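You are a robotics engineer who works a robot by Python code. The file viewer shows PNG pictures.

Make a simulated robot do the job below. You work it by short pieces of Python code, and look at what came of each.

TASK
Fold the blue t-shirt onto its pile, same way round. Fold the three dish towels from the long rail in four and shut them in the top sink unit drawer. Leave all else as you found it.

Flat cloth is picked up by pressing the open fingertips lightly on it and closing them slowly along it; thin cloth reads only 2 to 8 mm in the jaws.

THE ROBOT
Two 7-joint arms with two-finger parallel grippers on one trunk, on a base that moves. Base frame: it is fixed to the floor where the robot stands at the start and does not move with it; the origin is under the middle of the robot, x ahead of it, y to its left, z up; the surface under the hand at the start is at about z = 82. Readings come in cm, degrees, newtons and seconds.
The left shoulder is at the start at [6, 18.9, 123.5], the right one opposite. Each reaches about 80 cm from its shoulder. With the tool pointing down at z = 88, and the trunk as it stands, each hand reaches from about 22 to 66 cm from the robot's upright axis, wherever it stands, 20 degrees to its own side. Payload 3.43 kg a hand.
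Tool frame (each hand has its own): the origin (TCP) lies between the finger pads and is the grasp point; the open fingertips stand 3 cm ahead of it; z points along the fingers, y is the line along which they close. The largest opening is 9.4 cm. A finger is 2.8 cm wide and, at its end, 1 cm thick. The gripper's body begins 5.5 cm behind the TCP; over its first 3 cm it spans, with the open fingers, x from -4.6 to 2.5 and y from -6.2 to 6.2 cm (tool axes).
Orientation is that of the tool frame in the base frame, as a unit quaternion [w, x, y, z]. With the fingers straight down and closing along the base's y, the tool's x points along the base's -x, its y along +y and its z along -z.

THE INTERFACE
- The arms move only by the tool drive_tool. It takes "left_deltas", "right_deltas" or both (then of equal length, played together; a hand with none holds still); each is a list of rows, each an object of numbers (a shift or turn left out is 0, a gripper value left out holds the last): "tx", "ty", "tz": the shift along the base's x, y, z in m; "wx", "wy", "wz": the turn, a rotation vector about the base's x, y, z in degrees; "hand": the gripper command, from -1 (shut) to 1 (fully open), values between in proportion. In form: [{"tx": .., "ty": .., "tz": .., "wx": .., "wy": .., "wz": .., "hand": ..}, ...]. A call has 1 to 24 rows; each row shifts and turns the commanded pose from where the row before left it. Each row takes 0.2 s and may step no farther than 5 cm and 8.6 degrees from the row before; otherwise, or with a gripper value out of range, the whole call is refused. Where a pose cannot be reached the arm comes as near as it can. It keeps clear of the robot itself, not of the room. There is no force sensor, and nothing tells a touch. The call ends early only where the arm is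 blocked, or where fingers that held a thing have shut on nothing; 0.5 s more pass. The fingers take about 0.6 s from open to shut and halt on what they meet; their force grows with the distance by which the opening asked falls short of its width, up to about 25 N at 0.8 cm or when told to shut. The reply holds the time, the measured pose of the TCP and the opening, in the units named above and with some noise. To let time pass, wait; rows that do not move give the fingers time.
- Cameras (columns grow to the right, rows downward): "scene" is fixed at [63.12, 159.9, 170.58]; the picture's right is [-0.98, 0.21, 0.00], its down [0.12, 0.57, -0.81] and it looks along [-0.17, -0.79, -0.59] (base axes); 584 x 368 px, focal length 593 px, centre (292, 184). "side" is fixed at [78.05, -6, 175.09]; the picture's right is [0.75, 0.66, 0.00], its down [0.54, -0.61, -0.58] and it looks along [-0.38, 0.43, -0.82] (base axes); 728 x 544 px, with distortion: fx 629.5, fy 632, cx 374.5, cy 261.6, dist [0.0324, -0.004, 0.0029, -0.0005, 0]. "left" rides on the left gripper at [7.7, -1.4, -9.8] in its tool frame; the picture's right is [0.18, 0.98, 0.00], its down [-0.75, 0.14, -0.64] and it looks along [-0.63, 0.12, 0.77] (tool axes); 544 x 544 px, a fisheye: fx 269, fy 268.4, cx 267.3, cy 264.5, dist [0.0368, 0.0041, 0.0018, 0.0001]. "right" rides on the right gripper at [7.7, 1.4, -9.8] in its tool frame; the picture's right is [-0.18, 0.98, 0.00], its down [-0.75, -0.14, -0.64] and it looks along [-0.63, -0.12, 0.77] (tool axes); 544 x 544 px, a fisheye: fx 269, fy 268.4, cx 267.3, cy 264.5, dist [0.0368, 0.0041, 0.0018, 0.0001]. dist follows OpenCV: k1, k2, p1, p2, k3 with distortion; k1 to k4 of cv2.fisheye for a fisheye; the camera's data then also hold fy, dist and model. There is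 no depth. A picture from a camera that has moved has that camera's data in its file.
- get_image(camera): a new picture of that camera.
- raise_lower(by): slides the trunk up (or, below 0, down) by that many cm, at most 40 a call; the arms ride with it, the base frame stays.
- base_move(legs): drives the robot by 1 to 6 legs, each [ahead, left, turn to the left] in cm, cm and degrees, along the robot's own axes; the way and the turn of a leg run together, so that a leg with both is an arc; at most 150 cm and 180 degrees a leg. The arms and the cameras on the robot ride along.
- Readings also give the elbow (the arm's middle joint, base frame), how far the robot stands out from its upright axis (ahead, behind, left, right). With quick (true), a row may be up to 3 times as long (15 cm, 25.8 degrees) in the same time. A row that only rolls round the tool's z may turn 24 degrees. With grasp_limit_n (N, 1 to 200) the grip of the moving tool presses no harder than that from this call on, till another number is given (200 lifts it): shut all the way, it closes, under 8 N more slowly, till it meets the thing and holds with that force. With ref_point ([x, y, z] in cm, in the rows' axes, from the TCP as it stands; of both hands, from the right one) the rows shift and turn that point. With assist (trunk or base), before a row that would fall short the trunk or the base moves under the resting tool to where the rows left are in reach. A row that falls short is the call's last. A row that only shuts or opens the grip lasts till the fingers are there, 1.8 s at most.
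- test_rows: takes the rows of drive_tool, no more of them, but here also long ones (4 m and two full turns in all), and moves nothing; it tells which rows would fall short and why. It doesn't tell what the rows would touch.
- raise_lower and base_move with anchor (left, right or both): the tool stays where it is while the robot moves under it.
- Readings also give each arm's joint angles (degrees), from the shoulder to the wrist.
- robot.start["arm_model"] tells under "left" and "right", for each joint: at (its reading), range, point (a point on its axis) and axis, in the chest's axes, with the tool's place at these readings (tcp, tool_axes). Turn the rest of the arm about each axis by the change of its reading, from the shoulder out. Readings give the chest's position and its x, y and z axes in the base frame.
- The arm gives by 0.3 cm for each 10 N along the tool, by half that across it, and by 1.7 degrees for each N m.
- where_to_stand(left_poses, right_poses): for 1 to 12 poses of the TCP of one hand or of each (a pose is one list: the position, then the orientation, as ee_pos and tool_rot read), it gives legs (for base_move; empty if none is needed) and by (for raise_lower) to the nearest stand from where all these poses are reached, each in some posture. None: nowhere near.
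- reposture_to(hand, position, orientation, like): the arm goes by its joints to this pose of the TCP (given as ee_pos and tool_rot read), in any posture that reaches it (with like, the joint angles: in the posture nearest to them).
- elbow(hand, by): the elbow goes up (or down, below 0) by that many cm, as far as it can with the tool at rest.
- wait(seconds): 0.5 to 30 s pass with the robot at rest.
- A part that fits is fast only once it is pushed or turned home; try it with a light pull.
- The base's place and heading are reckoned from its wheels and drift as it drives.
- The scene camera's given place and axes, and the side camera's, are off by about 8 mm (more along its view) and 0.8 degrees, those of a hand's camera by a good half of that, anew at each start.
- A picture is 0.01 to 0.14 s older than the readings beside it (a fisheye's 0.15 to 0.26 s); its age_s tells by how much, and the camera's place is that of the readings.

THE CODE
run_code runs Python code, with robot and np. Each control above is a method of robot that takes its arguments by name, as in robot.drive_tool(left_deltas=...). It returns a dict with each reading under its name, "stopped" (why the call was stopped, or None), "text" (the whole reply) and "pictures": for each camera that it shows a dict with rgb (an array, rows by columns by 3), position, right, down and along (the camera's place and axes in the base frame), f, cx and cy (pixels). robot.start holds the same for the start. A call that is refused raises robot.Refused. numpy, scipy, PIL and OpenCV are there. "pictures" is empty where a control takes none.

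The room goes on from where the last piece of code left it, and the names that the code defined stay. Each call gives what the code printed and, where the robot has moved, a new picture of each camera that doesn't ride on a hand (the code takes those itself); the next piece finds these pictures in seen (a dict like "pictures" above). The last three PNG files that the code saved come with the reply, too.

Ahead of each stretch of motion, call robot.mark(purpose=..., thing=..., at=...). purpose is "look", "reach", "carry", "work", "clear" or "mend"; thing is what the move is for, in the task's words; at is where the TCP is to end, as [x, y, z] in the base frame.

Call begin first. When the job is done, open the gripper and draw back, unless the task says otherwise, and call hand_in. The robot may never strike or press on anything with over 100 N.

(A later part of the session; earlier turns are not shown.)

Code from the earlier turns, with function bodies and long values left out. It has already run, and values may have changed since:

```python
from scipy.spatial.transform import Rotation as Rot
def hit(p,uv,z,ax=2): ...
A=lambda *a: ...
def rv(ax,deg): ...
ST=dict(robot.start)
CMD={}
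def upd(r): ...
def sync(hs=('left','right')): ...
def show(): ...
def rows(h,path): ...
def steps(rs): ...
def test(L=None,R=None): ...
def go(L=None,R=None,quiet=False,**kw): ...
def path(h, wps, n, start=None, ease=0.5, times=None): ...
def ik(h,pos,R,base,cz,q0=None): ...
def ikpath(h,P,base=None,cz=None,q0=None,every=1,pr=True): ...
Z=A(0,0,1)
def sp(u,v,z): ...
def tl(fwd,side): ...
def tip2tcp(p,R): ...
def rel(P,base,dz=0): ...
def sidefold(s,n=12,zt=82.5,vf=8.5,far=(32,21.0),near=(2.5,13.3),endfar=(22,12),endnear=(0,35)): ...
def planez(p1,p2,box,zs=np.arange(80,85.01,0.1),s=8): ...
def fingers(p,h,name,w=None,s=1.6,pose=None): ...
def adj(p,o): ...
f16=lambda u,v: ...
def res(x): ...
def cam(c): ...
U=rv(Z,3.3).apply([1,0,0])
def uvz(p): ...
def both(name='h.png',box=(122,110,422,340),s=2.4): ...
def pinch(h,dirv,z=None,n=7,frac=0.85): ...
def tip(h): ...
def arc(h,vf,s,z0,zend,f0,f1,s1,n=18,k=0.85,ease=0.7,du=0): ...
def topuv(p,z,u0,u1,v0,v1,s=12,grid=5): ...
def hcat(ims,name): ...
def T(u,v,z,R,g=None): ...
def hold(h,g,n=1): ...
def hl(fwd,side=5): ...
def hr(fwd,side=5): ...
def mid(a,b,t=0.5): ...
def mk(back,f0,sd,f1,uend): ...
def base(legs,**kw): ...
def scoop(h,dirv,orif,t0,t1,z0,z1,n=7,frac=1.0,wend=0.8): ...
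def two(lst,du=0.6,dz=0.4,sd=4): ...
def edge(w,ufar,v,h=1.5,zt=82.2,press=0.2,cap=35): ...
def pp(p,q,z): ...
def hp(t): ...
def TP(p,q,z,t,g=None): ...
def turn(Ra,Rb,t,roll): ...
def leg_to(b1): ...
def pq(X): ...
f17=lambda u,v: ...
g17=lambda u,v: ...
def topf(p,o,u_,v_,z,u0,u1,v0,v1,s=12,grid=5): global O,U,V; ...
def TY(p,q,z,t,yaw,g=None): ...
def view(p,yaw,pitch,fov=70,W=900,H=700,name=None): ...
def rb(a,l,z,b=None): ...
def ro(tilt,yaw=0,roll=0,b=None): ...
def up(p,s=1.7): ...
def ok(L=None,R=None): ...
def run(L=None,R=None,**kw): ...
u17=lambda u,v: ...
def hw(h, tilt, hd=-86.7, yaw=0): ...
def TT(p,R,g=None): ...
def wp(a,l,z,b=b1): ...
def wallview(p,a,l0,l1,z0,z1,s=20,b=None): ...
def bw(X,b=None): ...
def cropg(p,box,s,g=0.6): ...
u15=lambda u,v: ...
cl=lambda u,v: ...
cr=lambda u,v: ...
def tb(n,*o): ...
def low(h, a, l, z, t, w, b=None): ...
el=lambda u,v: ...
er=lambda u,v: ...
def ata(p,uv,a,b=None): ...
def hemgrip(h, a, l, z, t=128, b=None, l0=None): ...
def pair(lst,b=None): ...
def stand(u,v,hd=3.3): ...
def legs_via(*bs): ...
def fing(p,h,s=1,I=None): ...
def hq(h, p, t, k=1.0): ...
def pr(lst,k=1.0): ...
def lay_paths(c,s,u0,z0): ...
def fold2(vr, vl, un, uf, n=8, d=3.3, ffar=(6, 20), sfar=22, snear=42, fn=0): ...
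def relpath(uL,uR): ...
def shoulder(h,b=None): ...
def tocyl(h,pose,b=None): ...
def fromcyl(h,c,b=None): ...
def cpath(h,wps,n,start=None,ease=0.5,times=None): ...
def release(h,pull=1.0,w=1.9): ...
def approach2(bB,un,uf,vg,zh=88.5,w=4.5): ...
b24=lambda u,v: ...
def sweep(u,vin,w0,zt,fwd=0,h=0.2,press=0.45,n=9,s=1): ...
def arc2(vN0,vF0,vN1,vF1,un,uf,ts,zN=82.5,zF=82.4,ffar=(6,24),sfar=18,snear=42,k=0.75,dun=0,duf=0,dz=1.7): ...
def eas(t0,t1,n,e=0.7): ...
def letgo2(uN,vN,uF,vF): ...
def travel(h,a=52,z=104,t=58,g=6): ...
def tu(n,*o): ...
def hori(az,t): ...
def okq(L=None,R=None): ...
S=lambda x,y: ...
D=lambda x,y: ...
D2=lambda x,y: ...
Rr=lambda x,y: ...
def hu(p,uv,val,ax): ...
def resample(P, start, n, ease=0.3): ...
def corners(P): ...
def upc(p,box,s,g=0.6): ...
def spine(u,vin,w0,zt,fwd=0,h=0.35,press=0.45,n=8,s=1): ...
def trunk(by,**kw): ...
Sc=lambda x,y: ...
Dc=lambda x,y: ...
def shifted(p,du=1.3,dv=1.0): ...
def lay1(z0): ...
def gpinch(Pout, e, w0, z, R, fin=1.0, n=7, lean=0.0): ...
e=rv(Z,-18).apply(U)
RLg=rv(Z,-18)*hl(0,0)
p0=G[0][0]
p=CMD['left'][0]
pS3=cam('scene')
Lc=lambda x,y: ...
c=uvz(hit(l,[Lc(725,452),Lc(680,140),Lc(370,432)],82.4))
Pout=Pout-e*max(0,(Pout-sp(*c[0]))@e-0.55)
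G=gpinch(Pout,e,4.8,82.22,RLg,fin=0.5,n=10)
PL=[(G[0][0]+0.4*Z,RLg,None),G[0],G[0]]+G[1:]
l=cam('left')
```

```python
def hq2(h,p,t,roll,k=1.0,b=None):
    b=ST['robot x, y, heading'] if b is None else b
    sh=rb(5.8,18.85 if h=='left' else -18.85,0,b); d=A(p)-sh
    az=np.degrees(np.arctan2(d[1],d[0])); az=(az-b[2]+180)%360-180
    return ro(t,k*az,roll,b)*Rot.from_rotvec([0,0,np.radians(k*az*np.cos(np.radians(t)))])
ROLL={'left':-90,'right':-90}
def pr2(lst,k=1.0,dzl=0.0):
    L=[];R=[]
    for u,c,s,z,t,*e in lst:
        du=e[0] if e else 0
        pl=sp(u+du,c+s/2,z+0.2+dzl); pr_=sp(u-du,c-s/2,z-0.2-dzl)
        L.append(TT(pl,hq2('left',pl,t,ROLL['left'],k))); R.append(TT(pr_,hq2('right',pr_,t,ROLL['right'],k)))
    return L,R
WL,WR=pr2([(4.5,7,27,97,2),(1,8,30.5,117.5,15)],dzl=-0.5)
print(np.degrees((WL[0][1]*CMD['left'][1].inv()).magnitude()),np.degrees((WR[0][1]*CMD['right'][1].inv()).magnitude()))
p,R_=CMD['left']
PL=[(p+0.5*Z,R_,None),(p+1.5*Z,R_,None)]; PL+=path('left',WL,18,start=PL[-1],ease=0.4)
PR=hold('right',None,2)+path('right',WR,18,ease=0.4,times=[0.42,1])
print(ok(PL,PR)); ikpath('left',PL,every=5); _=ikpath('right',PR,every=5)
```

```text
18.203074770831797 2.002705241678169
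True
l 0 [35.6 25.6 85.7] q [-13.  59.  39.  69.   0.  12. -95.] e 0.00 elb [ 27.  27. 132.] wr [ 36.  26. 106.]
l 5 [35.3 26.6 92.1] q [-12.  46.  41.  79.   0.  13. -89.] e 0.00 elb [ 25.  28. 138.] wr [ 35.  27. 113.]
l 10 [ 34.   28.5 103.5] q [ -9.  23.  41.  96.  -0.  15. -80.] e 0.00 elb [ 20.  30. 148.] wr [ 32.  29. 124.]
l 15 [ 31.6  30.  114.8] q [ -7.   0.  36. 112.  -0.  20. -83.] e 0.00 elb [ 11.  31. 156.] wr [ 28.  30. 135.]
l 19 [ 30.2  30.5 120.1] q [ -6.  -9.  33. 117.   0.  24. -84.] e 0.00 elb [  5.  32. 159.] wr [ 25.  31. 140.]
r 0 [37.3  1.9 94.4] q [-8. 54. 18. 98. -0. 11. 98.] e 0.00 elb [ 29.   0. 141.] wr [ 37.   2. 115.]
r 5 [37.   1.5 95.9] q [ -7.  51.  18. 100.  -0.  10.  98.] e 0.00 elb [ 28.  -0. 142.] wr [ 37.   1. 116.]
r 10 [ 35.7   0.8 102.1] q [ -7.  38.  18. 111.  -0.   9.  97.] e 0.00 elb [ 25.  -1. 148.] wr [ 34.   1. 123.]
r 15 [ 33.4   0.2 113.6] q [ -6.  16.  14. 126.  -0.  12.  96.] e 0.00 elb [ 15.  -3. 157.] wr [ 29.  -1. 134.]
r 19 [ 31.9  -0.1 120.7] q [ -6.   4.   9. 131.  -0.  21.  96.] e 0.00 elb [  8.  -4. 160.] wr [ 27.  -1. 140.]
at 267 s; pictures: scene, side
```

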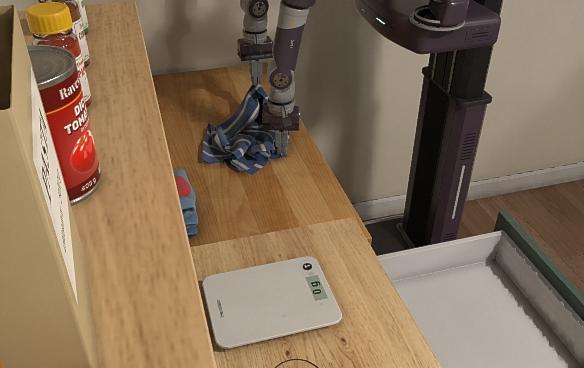

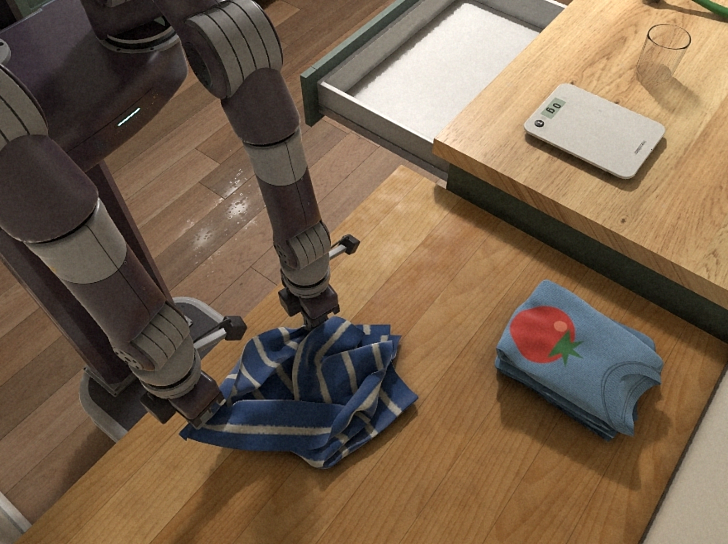

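```python
robot.mark(purpose='mend',thing='blue striped dish towel',at=list(map(float,WR[-1][0])))
run(PL,PR)
if min(ST['left_gripper_width'],ST['right_gripper_width'])>0.1:
    trunk(11.3)
    bT=stand(-48,21)
    base([leg_to(bT)])
l,r=cam('left'),cam('right'); pS3=cam('scene'); pD3=cam('side')
hcat([up(l,1.5),up(r,1.5)],'h.png'); print(uvz(tip('left')),uvz(tip('right')))
```

```text
left [ 30.05  30.39 120.26] err [-0.13 -0.12  0.16] 0.8° z [ 0.26 -0.03 -0.96] y [0.96 0.06 0.26] w 0.27 q [-6.3, -10.1, 33.2, 117.7, 1.7, 23.9, -85.6]
right [ 31.81  -0.   120.72] err [-0.14  0.11  0.02] 0.4° z [ 0.26  0.05 -0.97] y [0.96 0.06 0.26] w 0.27 q [-6.2, 2.8, 10.4, 131.2, 0.8, 20.5, 95.5]
base [-6.45, 13.1, 3.4] chest z 129.95 t 271.5 stopped None
left [ 30.22  30.39 131.39] err [0. 0. 0.] 0.0° z [ 0.26 -0.03 -0.96] y [0.96 0.06 0.26] w 0.27 q [-6.3, -6.6, 27.5, 121.0, 1.8, 22.9, -85.7]
right [ 31.91  -0.04 131.98] err [0. 0. 0.] 0.0° z [ 0.26  0.05 -0.97] y [0.96 0.06 0.26] w 0.27 q [-6.2, 5.0, 5.5, 133.7, 0.9, 20.6, 95.3]
base [-6.45, 13.1, 3.4] chest z 140.95 t 273.4 stopped None
left [ 18.66  42.33 131.52] err [0. 0. 0.] 0.0° z [ 0.26 -0.03 -0.96] y [0.96 0.05 0.26] w 0.27 q [-6.3, -6.8, 27.4, 121.1, 1.8, 23.0, -85.7]
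right [ 20.21  11.9  132.07] err [0. 0. 0.] 0.0° z [ 0.26  0.05 -0.97] y [0.96 0.05 0.26] w 0.27 q [-6.2, 5.0, 5.5, 133.7, 0.8, 20.7, 95.4]
base [-17.85, 24.99, 3.4] chest z 140.96 t 275.5 stopped None
[ -9.81  35.67 128.63] [-10.02   5.43 129.17]
at 276 s; pictures: scene, side, h.png
```

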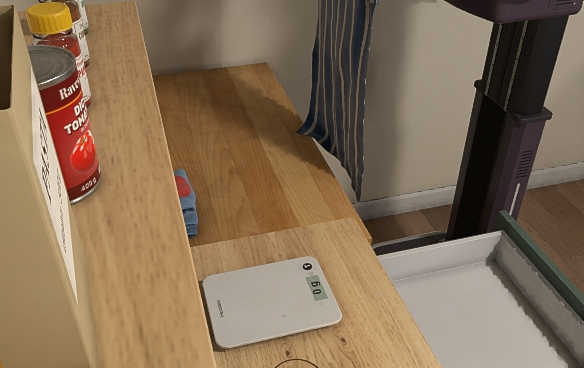

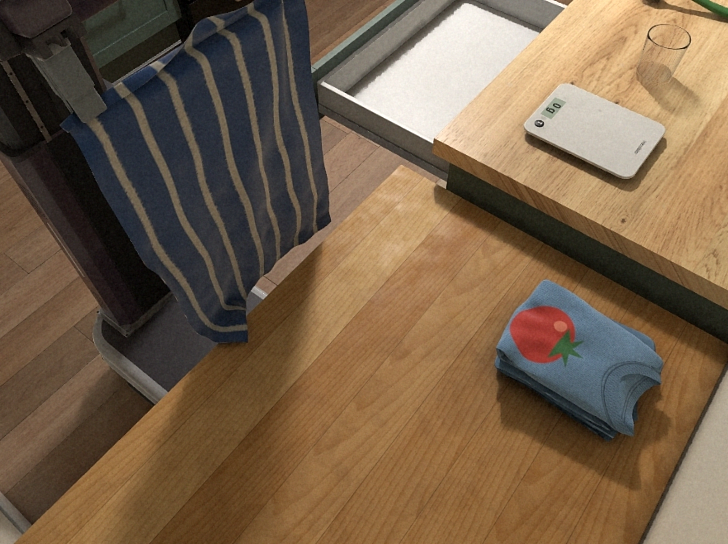

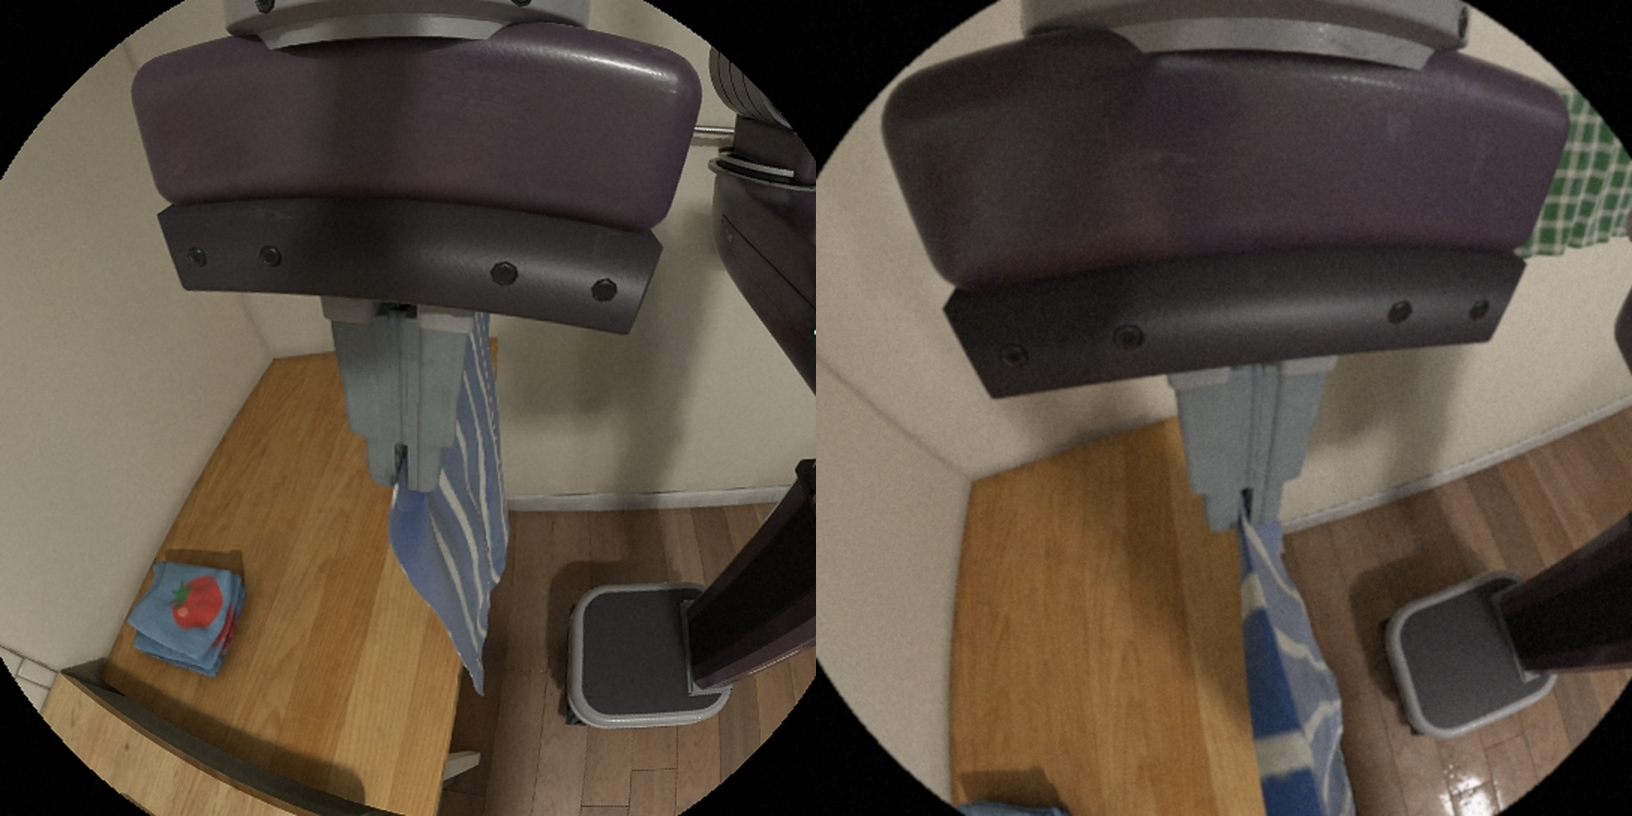

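```python
c=20.6
WL,WR=pr2([(-14.5,c,30.8,128.2,8)],dzl=-0.5)
PL=path('left',WL,6); PR=path('right',WR,6)
robot.mark(purpose='mend',thing='blue striped dish towel',at=list(map(float,WR[-1][0])))
run(PL,PR)
l,r=cam('left'),cam('right'); pS3=cam('scene'); pD3=cam('side')
hcat([cropg(pS3,(270,0,420,230),3.5),cropg(pD3,(0,0,380,400),2)],'a.png')
```

```text
left [ 14.38  41.99 130.99] err [ 0.04 -0.34  0.12] 0.5° z [ 0.14 -0.02 -0.99] y [0.99 0.06 0.14] w 0.27 q [-7.6, -6.9, 23.0, 127.7, 0.6, 27.9, -82.9]
right [ 16.15  11.56 131.5 ] err [0.04 0.08 0.03] 0.6° z [ 0.14  0.03 -0.99] y [0.99 0.05 0.14] w 0.27 q [-7.1, 1.2, 7.8, 136.2, 0.8, 26.4, 96.5]
base [-17.84, 24.98, 3.4] chest z 140.99 t 277.5 stopped None
at 278 s; pictures: scene, side, a.png
```

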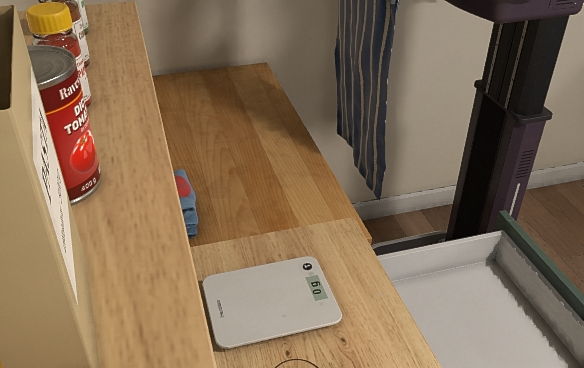

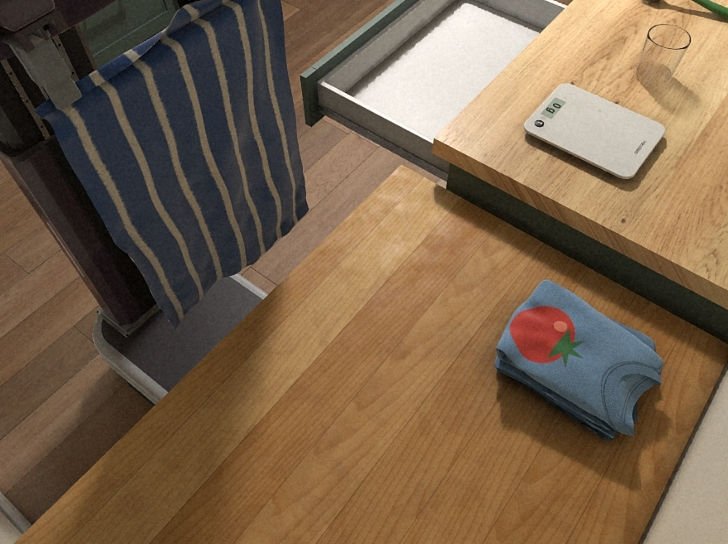

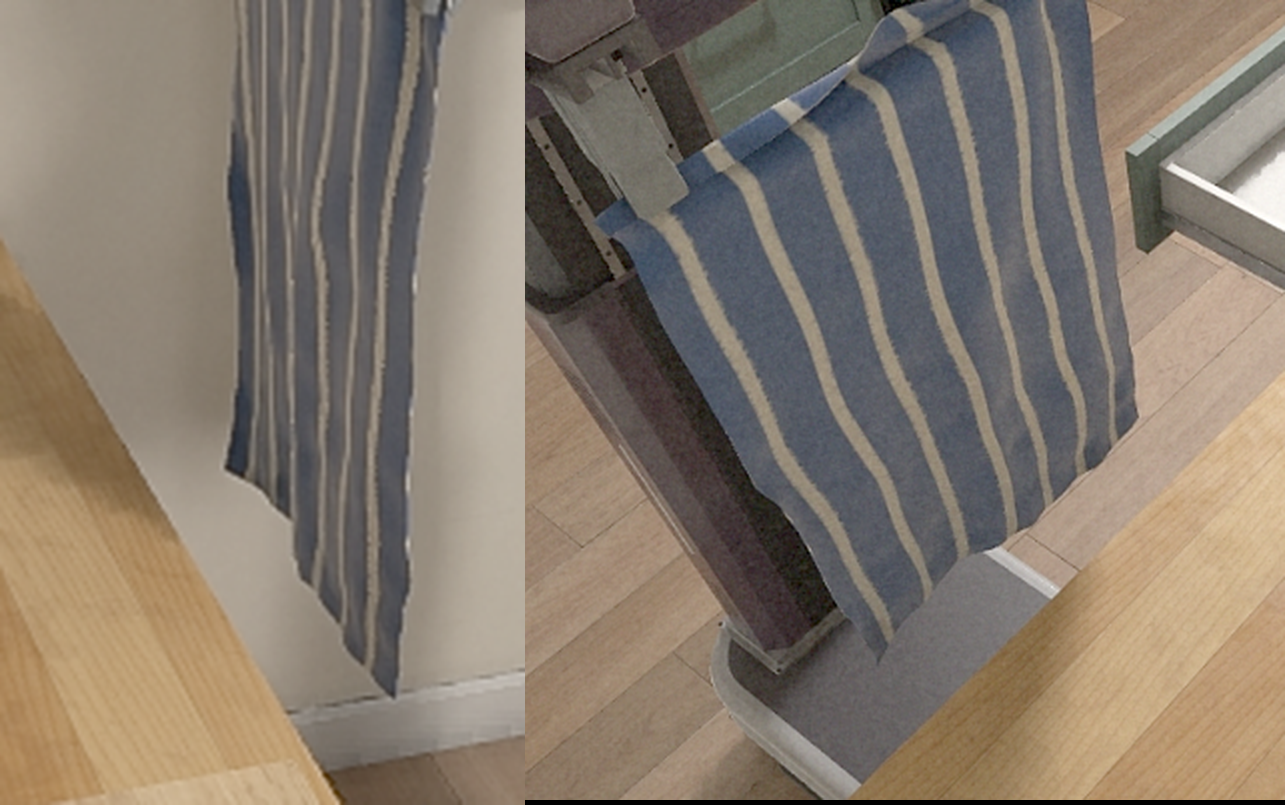

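```python
Sc=lambda x,y:(270+(x+.5)/3.5-.5,(y+.5)/3.5-.5)
Dc=lambda x,y:((x-525+.5)/2-.5,(y+.5)/2-.5)
tu('left bottom',(pS3,Sc(397,695)),(pD3,Dc(1138,415)))
tu('right bottom',(pS3,Sc(226,468)),(pD3,Dc(878,663)))
WL,WR=pr2([(0,c,30.8,126.5,20),(13,c,30.8,124.5,34),(22,c,30.8,123,44)],dzl=-0.5)
PL=path('left',WL,22,ease=0.5); PR=path('right',WR,22,ease=0.5)
print(ok(PL,PR)); ikpath('left',PL,every=7); _=ikpath('right',PR,every=7)
```

```text
left bottom [-15.1  41.   77.5] [0.32, 0.32]
right bottom [-14.5   5.8  76.9] [0.3, 0.3]
True
l 0 [ 15.1  42.4 130.8] q [ -7.  -5.  23. 126.   0.  27. -83.] e 0.00 elb [ -7.  44. 171.] wr [ 12.  43. 151.]
l 7 [ 25.   43.  129.5] q [ -5.   7.  24. 112.   0.  20. -85.] e 0.00 elb [ -0.  44. 169.] wr [ 19.  43. 149.]
l 14 [ 40.6  43.9 126.7] q [ -4.  29.  22.  89.   1.   6. -88.] e 0.00 elb [  9.  44. 162.] wr [ 29.  44. 144.]
l 21 [ 49.1  44.4 124.9] q [ -3.  42.  23.  70.   5.   1. -93.] e 0.00 elb [ 13.  44. 156.] wr [ 35.  44. 140.]
r 0 [ 16.9  11.5 131.4] q [ -7.   3.   8. 135.  -0.  26.  97.] e 0.00 elb [ -4.   8. 172.] wr [ 14.  11. 152.]
r 7 [ 26.7  12.1 130.1] q [ -5.  15.   8. 121.  -0.  18.  95.] e 0.00 elb [  2.   8. 170.] wr [ 21.  11. 150.]
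r 14 [ 42.4  12.9 127.3] q [-4. 36.  7. 99. -1.  5. 94.] e 0.00 elb [ 12.   9. 163.] wr [ 31.  12. 144.]
r 21 [ 50.9  13.4 125.5] q [ -3.  44.  18.  74. -11.   1. 103.] e 0.00 elb [ 15.   9. 157.] wr [ 37.  12. 140.]
at 280 s; pictures: scene, side
```

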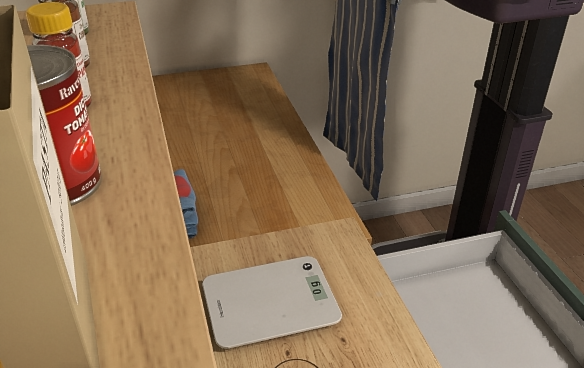

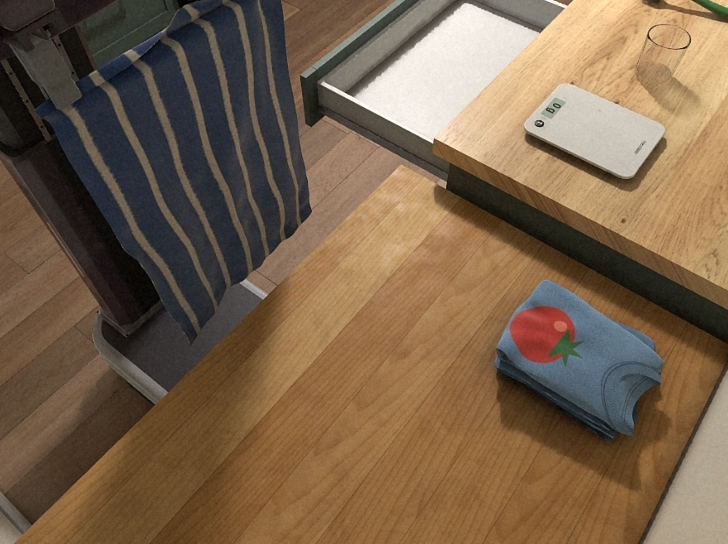

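```python
WL,WR=pr2([(-2,c,30.8,125.5,16),(11,c,30.8,122.5,27),(21.5,c,30.8,120.5,37)],dzl=-0.4)
PL=path('left',WL,22,ease=0.5); PR=path('right',WR,22,ease=0.5)
robot.mark(purpose='mend',thing='blue striped dish towel',at=list(map(float,WR[-1][0])))
run(PL,PR)
l,r=cam('left'),cam('right'); pS3=cam('scene'); pD3=cam('side')
hcat([topuv(pS3,82.2,-8,32,-3,45,s=12),topuv(l,82.4,-8,32,-3,45,s=12),topuv(r,82.2,-8,32,-3,45,s=12)],'a.png')
```

```text
left [ 49.04  43.97 122.76] err [ 0.15 -0.4   0.06] 0.4° z [ 0.6 -0.  -0.8] y [0.8  0.05 0.6 ] w 0.27 q [-3.4, 47.1, 17.4, 69.1, 0.6, 9.3, -87.8]
right [ 50.72  13.7  123.09] err [ 0.05  0.27 -0.01] 0.4° z [ 0.6   0.07 -0.8 ] y [0.8  0.04 0.6 ] w 0.27 q [-3.4, 52.3, 5.3, 77.4, 1.1, 8.0, 91.7]
base [-17.84, 24.98, 3.4] chest z 141.01 t 285.0 stopped None
at 285 s; pictures: scene, side, a.png
```

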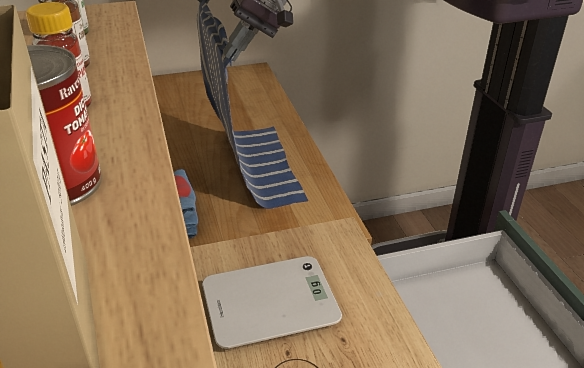

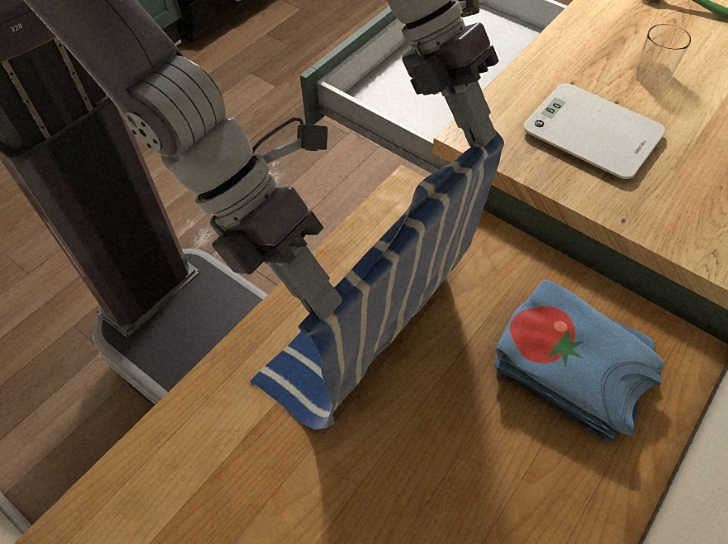

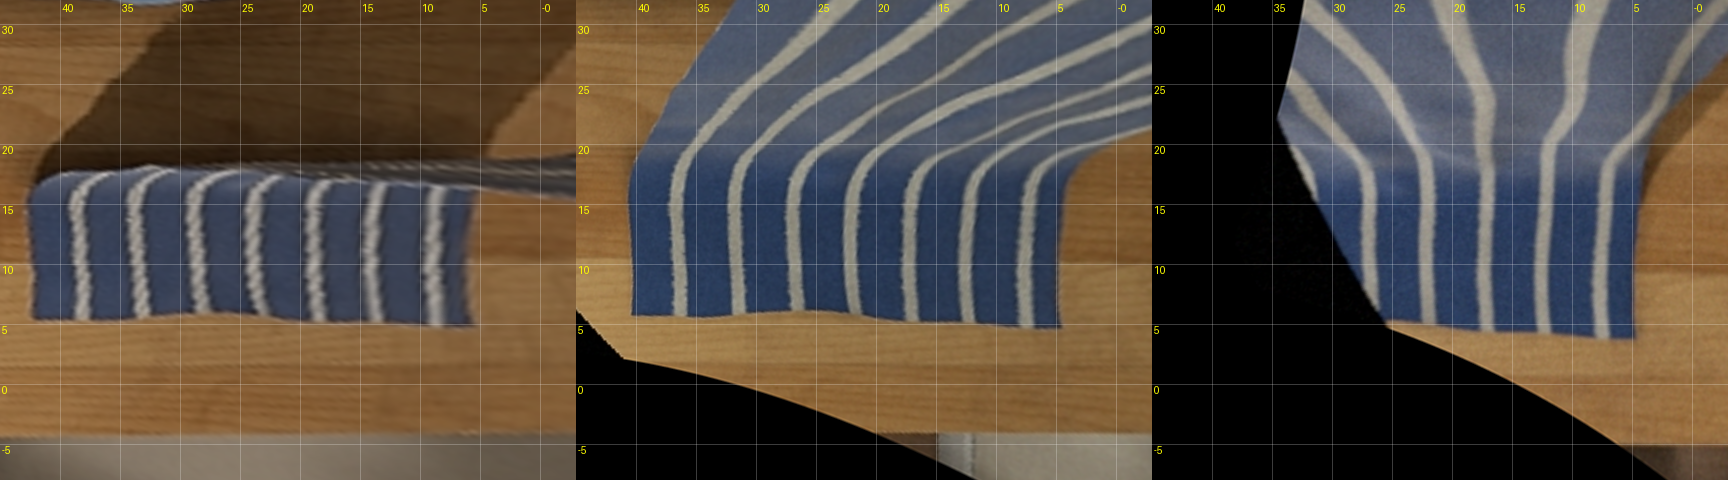

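```python
robot.mark(purpose='mend',thing='blue striped dish towel',at=list(map(float,sp(7.3,8,85.4))))
trunk(-7.5)
WL,WR=pr2([(24,21.4,30.8,108.5,32,0.3),(21,22.2,30.8,101,27,0.7),(15,22.8,30.6,93.5,21,1.1),(10.2,23.1,30.4,87.3,14,1.4),(8.75,23.1,30.3,82.7,8,1.45)],dzl=0)
PL=path('left',WL,24,ease=0.5); PR=path('right',WR,24,ease=0.5)
run(PL,PR)
l,r=cam('left'),cam('right'); pS3=cam('scene'); pD3=cam('side')
hcat([topuv(pD3,82.4,-2,36,-2,46,s=14),topuv(pS3,82.4,-2,36,-2,46,s=14)],'a.png'); hcat([up(l,1.5),up(r,1.5)],'h.png')
```

```text
left [ 48.97  43.95 115.36] err [0. 0. 0.] 0.0° z [ 0.6 -0.  -0.8] y [0.8  0.05 0.6 ] w 0.27 q [-3.5, 48.8, 13.5, 71.8, 0.4, 8.7, -87.5]
right [ 50.71  13.66 115.69] err [0. 0. 0.] 0.0° z [ 0.6   0.07 -0.8 ] y [0.8  0.05 0.6 ] w 0.27 q [-3.3, 51.1, 7.7, 75.7, 1.3, 8.3, 91.4]
base [-17.84, 24.98, 3.4] chest z 133.51 t 286.9 stopped None
left [38.88 46.03 85.85] err [ 0.02  0.07 -0.02] 0.4° z [ 0.14  0.   -0.99] y [0.99 0.05 0.14] w 0.27 q [-1.2, 91.4, 9.7, 44.6, 0.4, 26.1, -89.3]
right [37.9 15.4 85.5] err [ 0.18 -0.08  0.03] 0.3° z [ 0.14  0.03 -0.99] y [0.99 0.06 0.14] w 0.24 q [-7.1, 87.6, 10.6, 54.7, 0.2, 18.6, 96.4]
base [-17.84, 24.98, 3.4] chest z 133.52 t 292.3 stopped None
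at 292 s; pictures: scene, side, a.png, h.png
```

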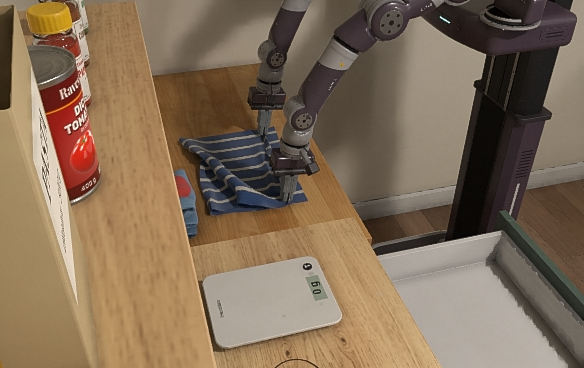

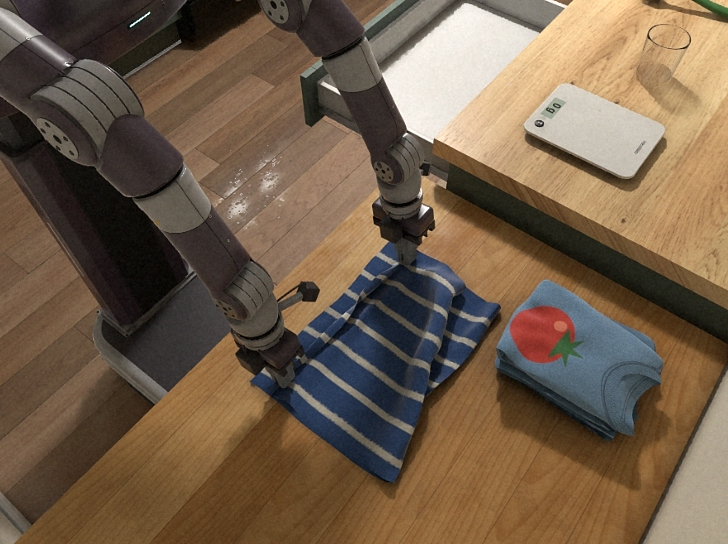

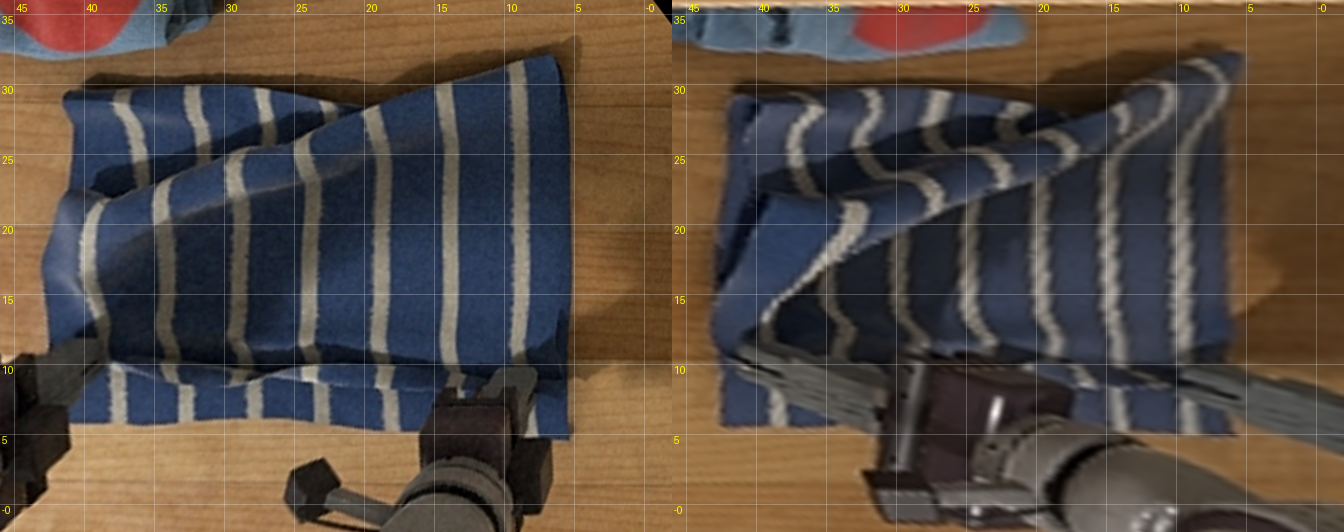

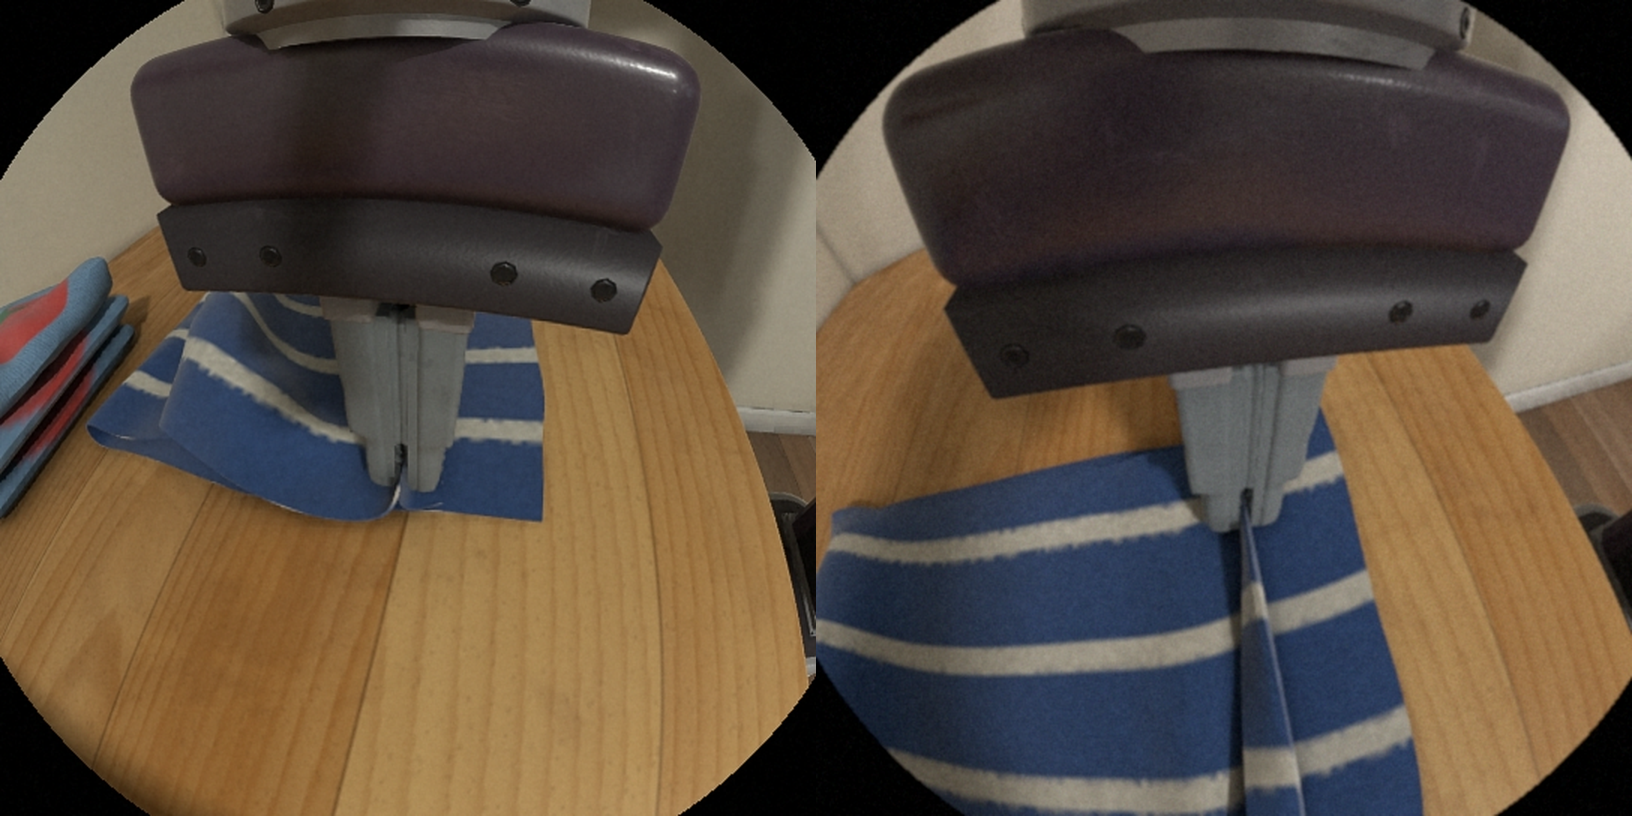

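```python
robot.mark(purpose='mend',thing='blue striped dish towel',at=list(map(float,sp(7.3,8,85.4))))
WL,WR=pr2([(11,23.1,30.4,92,10,1.3),(15.5,23.1,30.6,101,16,1.0),(21,23.1,30.6,106.8,22,0.6)],dzl=-0.3)
run(path('left',WL,11,ease=0.5),path('right',WR,11,ease=0.5))
base([[11,0,0]])
pS3=cam('scene'); pD3=cam('side'); l=cam('left'); r=cam('right'); print(uvz(tip('left')),uvz(tip('right')))
hcat([topuv(pS3,82.2,-2,38,-3,45,s=12),topuv(l,82.4,-2,38,-3,45,s=12),topuv(r,82.2,-2,38,-3,45,s=12)],'a.png')
```

```text
left [ 49.56  46.7  109.41] err [ 0.03 -0.03 -0.07] 0.5° z [ 0.38  0.01 -0.93] y [0.92 0.06 0.38] w 0.24 q [-0.8, 65.7, 6.9, 53.1, 1.0, 32.2, -89.8]
right [ 50.15  16.06 109.6 ] err [ 0.04  0.07 -0.08] 0.1° z [ 0.37  0.06 -0.93] y [0.93 0.06 0.37] w 0.24 q [-5.6, 64.4, 4.7, 59.0, 0.0, 29.8, 95.1]
base [-17.84, 24.98, 3.4] chest z 133.49 t 294.9 stopped None
left [ 60.63  47.39 109.4 ] err [0. 0. 0.] 0.0° z [ 0.38  0.01 -0.93] y [0.92 0.06 0.38] w 0.24 q [-0.8, 65.5, 7.0, 53.3, 1.0, 32.0, -89.8]
right [ 61.24  16.75 109.66] err [0. 0. 0.] 0.0° z [ 0.37  0.06 -0.93] y [0.93 0.06 0.37] w 0.24 q [-5.6, 64.3, 4.8, 59.1, 0.6, 29.7, 94.3]
base [-7.0, 25.75, 3.3] chest z 133.52 t 296.9 stopped None
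[ 32.72  38.39 106.62] [ 31.56   7.94 106.88]
at 297 s; pictures: scene, side, a.png
```

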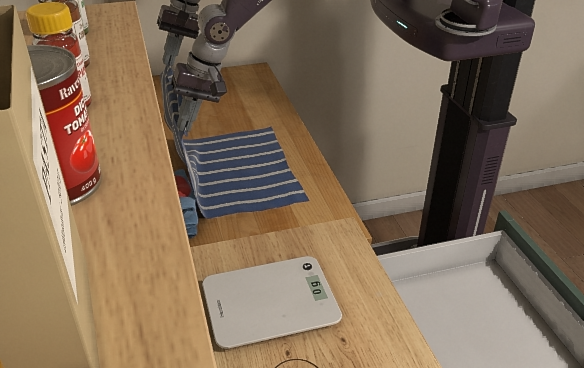

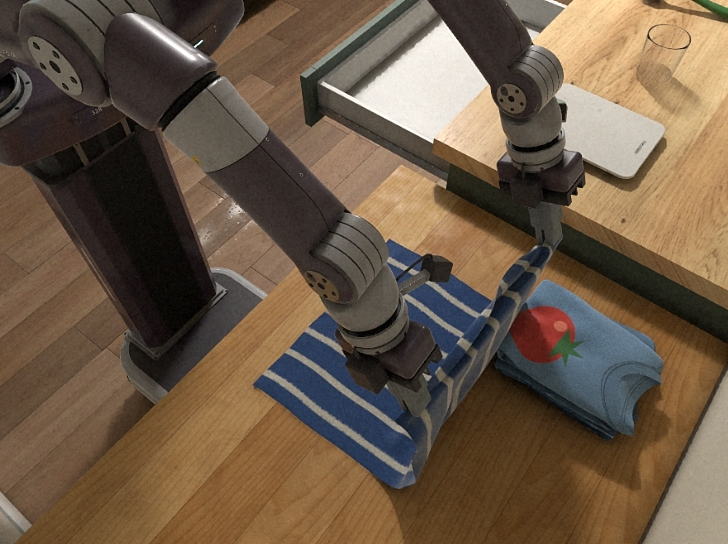

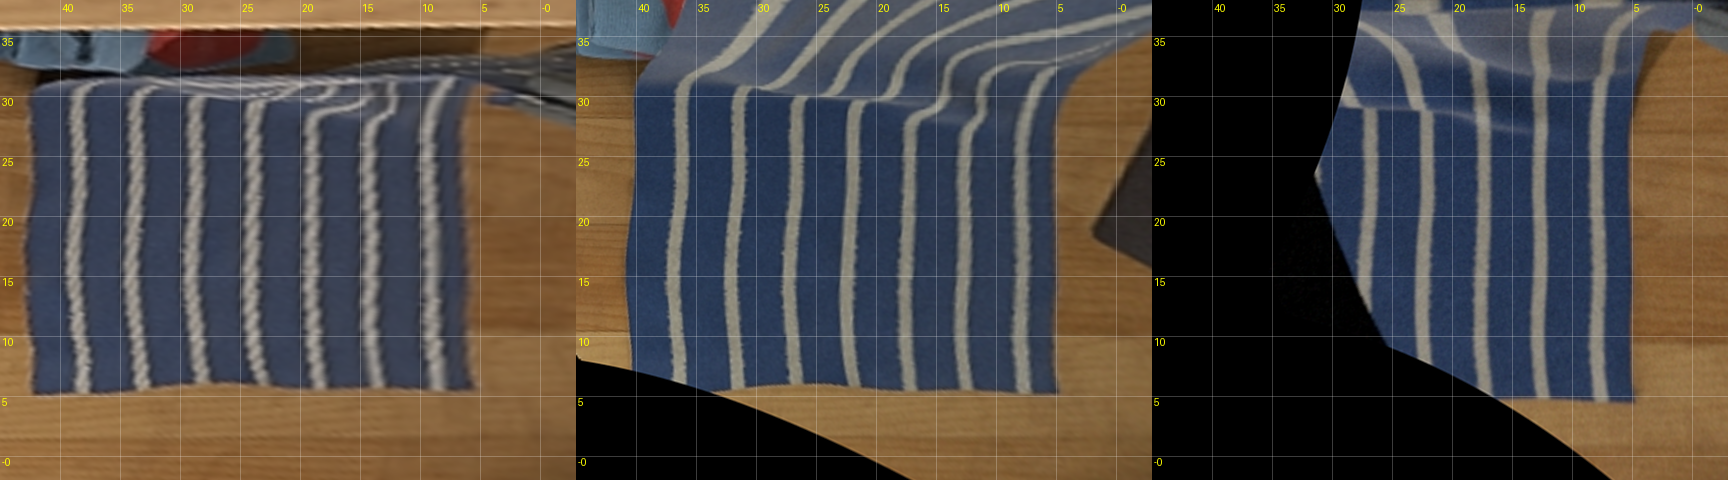

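```python
robot.mark(purpose='mend',thing='blue striped dish towel',at=list(map(float,sp(8,8,85.4))))
WL,WR=pr2([(24.5,23.1,30.6,104,18,0.7),(16.5,23.1,30.6,98.3,14,0.9),(11.2,23.1,30.5,90.8,10,1.1),(9.05,23.1,30.4,82.7,5,1.1)],dzl=0)
run(path('left',WL,20,ease=0.5),path('right',WR,20,ease=0.5))
l,r=cam('left'),cam('right'); pS3=cam('scene'); pD3=cam('side')
hcat([topuv(pD3,82.4,-2,36,-2,46,s=14),topuv(pS3,82.4,-2,36,-2,46,s=14)],'a.png'); hcat([up(l,1.5),up(r,1.5)],'h.png')
```

```text
left [38.95 45.95 86.03] err [-0.02 -0.06  0.14] 0.3° z [ 0.09 -0.   -1.  ] y [0.99 0.06 0.09] w 0.24 q [-1.7, 71.5, 27.4, 69.8, 2.1, 6.1, -90.3]
right [38.53 15.64 85.62] err [0.   0.15 0.13] 0.4° z [ 0.09  0.02 -1.  ] y [0.99 0.06 0.09] w 0.24 q [-9.2, 69.2, 32.1, 70.1, 1.4, 3.1, 97.8]
base [-7.01, 25.75, 3.3] chest z 133.2 t 301.7 stopped None
at 302 s; pictures: scene, side, a.png, h.png
```

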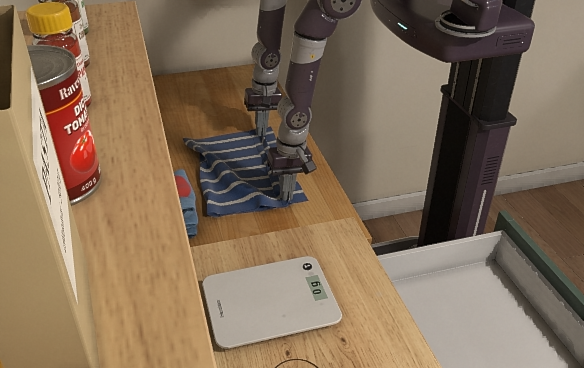

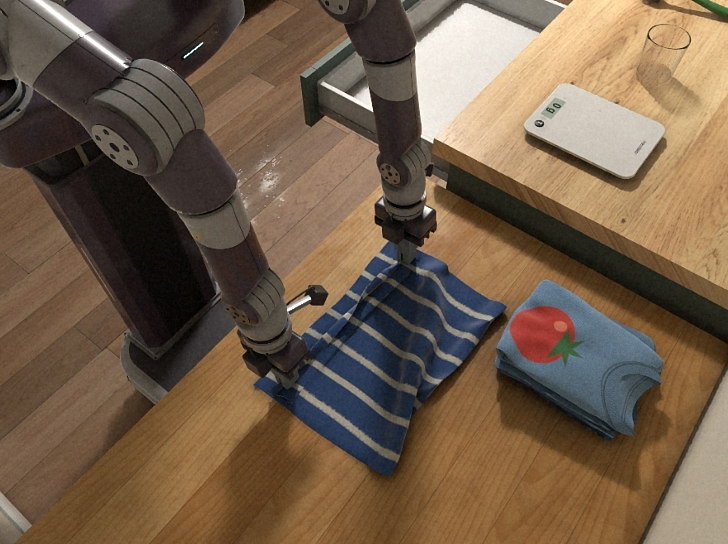

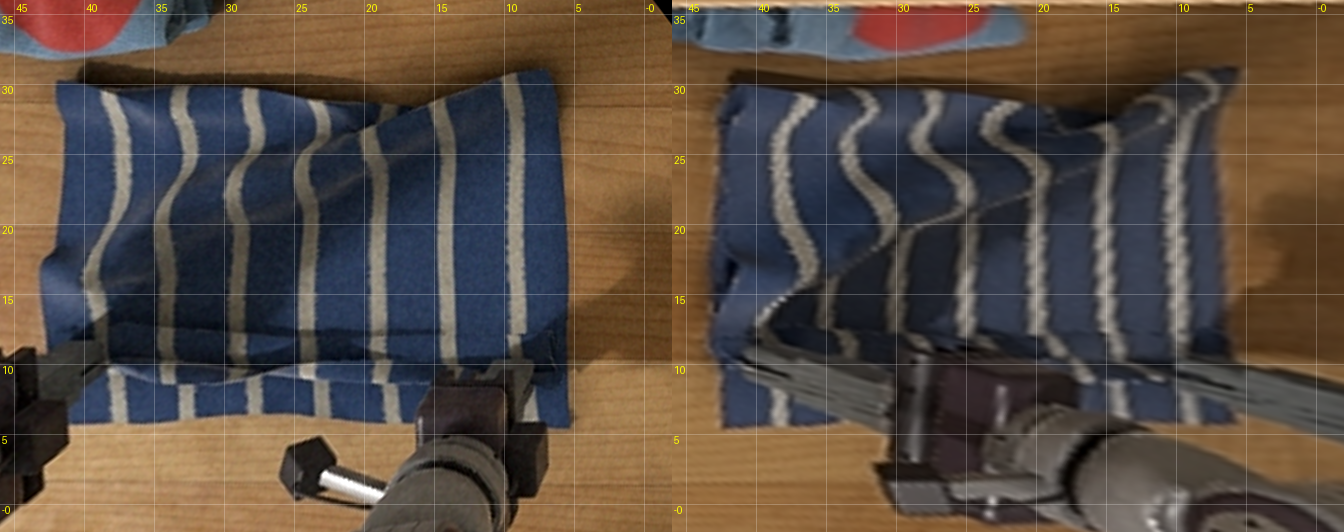

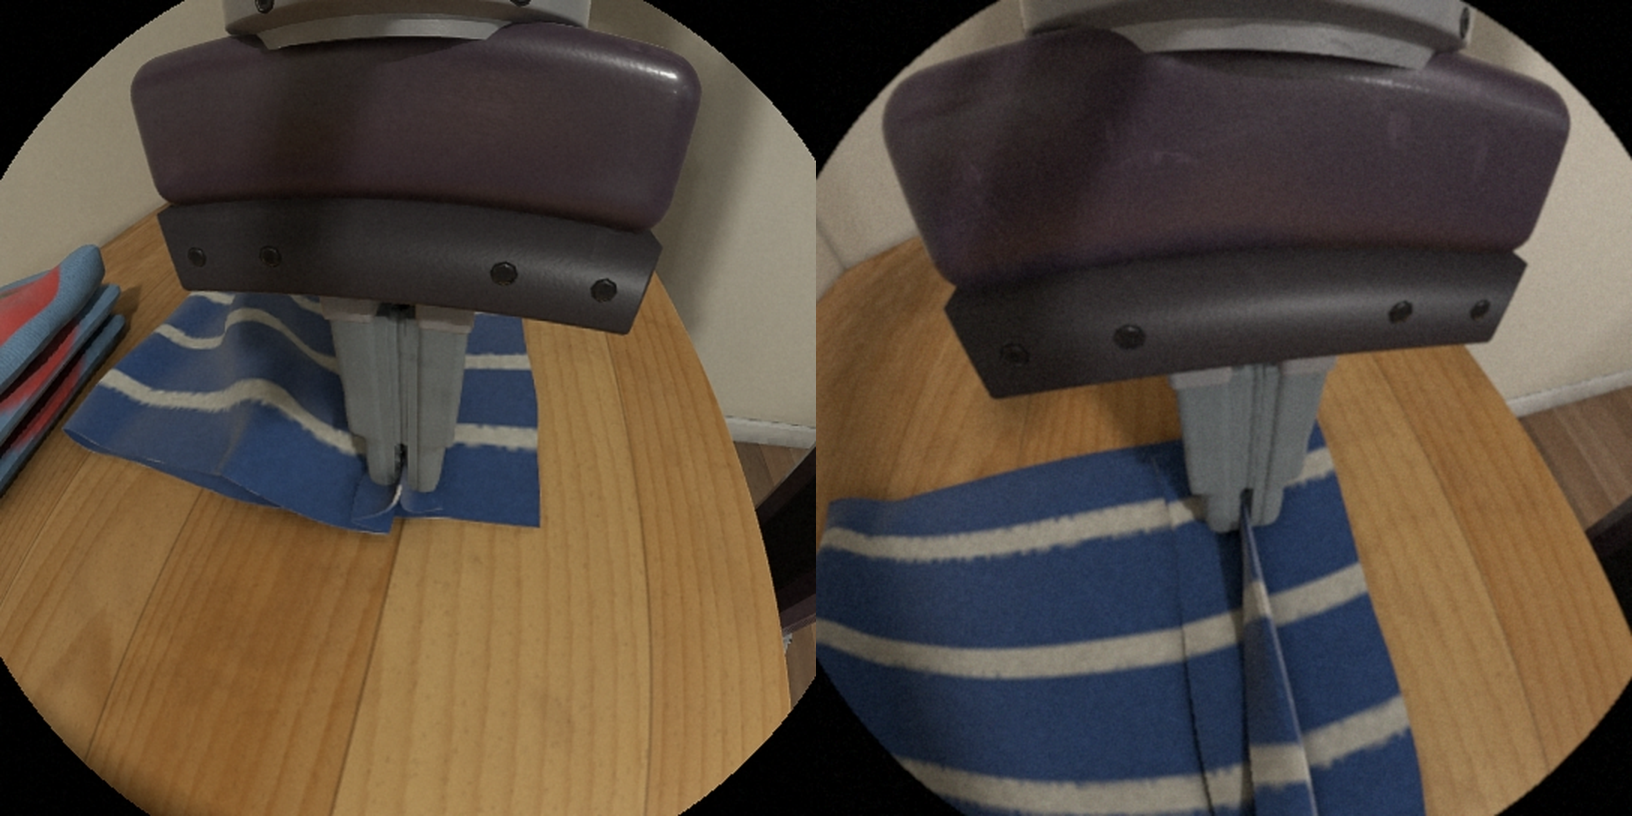

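```python
robot.mark(purpose='mend',thing='blue striped dish towel',at=list(map(float,sp(3,8,85))))
WL,WR=pr2([(9.05,23.1,30.4,82.3,5,1.1)]); PL=path('left',WL,2,ease=0); PR=path('right',WR,2,ease=0)
WL,WR=pr2([(4.0,23.1,30.4,82.2,5,1.1)]); PL+=path('left',WL,8,start=PL[-1],ease=0.6); PR+=path('right',WR,8,start=PR[-1],ease=0.6)
run(PL,PR)
l,r=cam('left'),cam('right'); pS3=cam('scene'); pD3=cam('side')
hcat([topuv(pD3,82.4,-6,36,-2,46,s=14),topuv(pS3,82.4,-6,36,-2,46,s=14)],'a.png'); hcat([up(l,1.5),up(r,1.5)],'h.png')
```

```text
left [34.06 45.59 85.6 ] err [ 0.13 -0.13  0.21] 0.5° z [ 0.09 -0.   -1.  ] y [0.99 0.06 0.09] w 0.24 q [-2.0, 70.2, 29.2, 79.5, -3.0, -4.5, -84.9]
right [33.64 15.33 85.19] err [0.15 0.14 0.2 ] 0.6° z [ 0.1   0.02 -1.  ] y [0.99 0.06 0.1 ] w 0.24 q [-10.6, 68.2, 34.4, 78.7, 1.5, -7.0, 99.0]
base [-7.01, 25.75, 3.3] chest z 133.72 t 304.1 stopped None
at 304 s; pictures: scene, side, a.png, h.png
```

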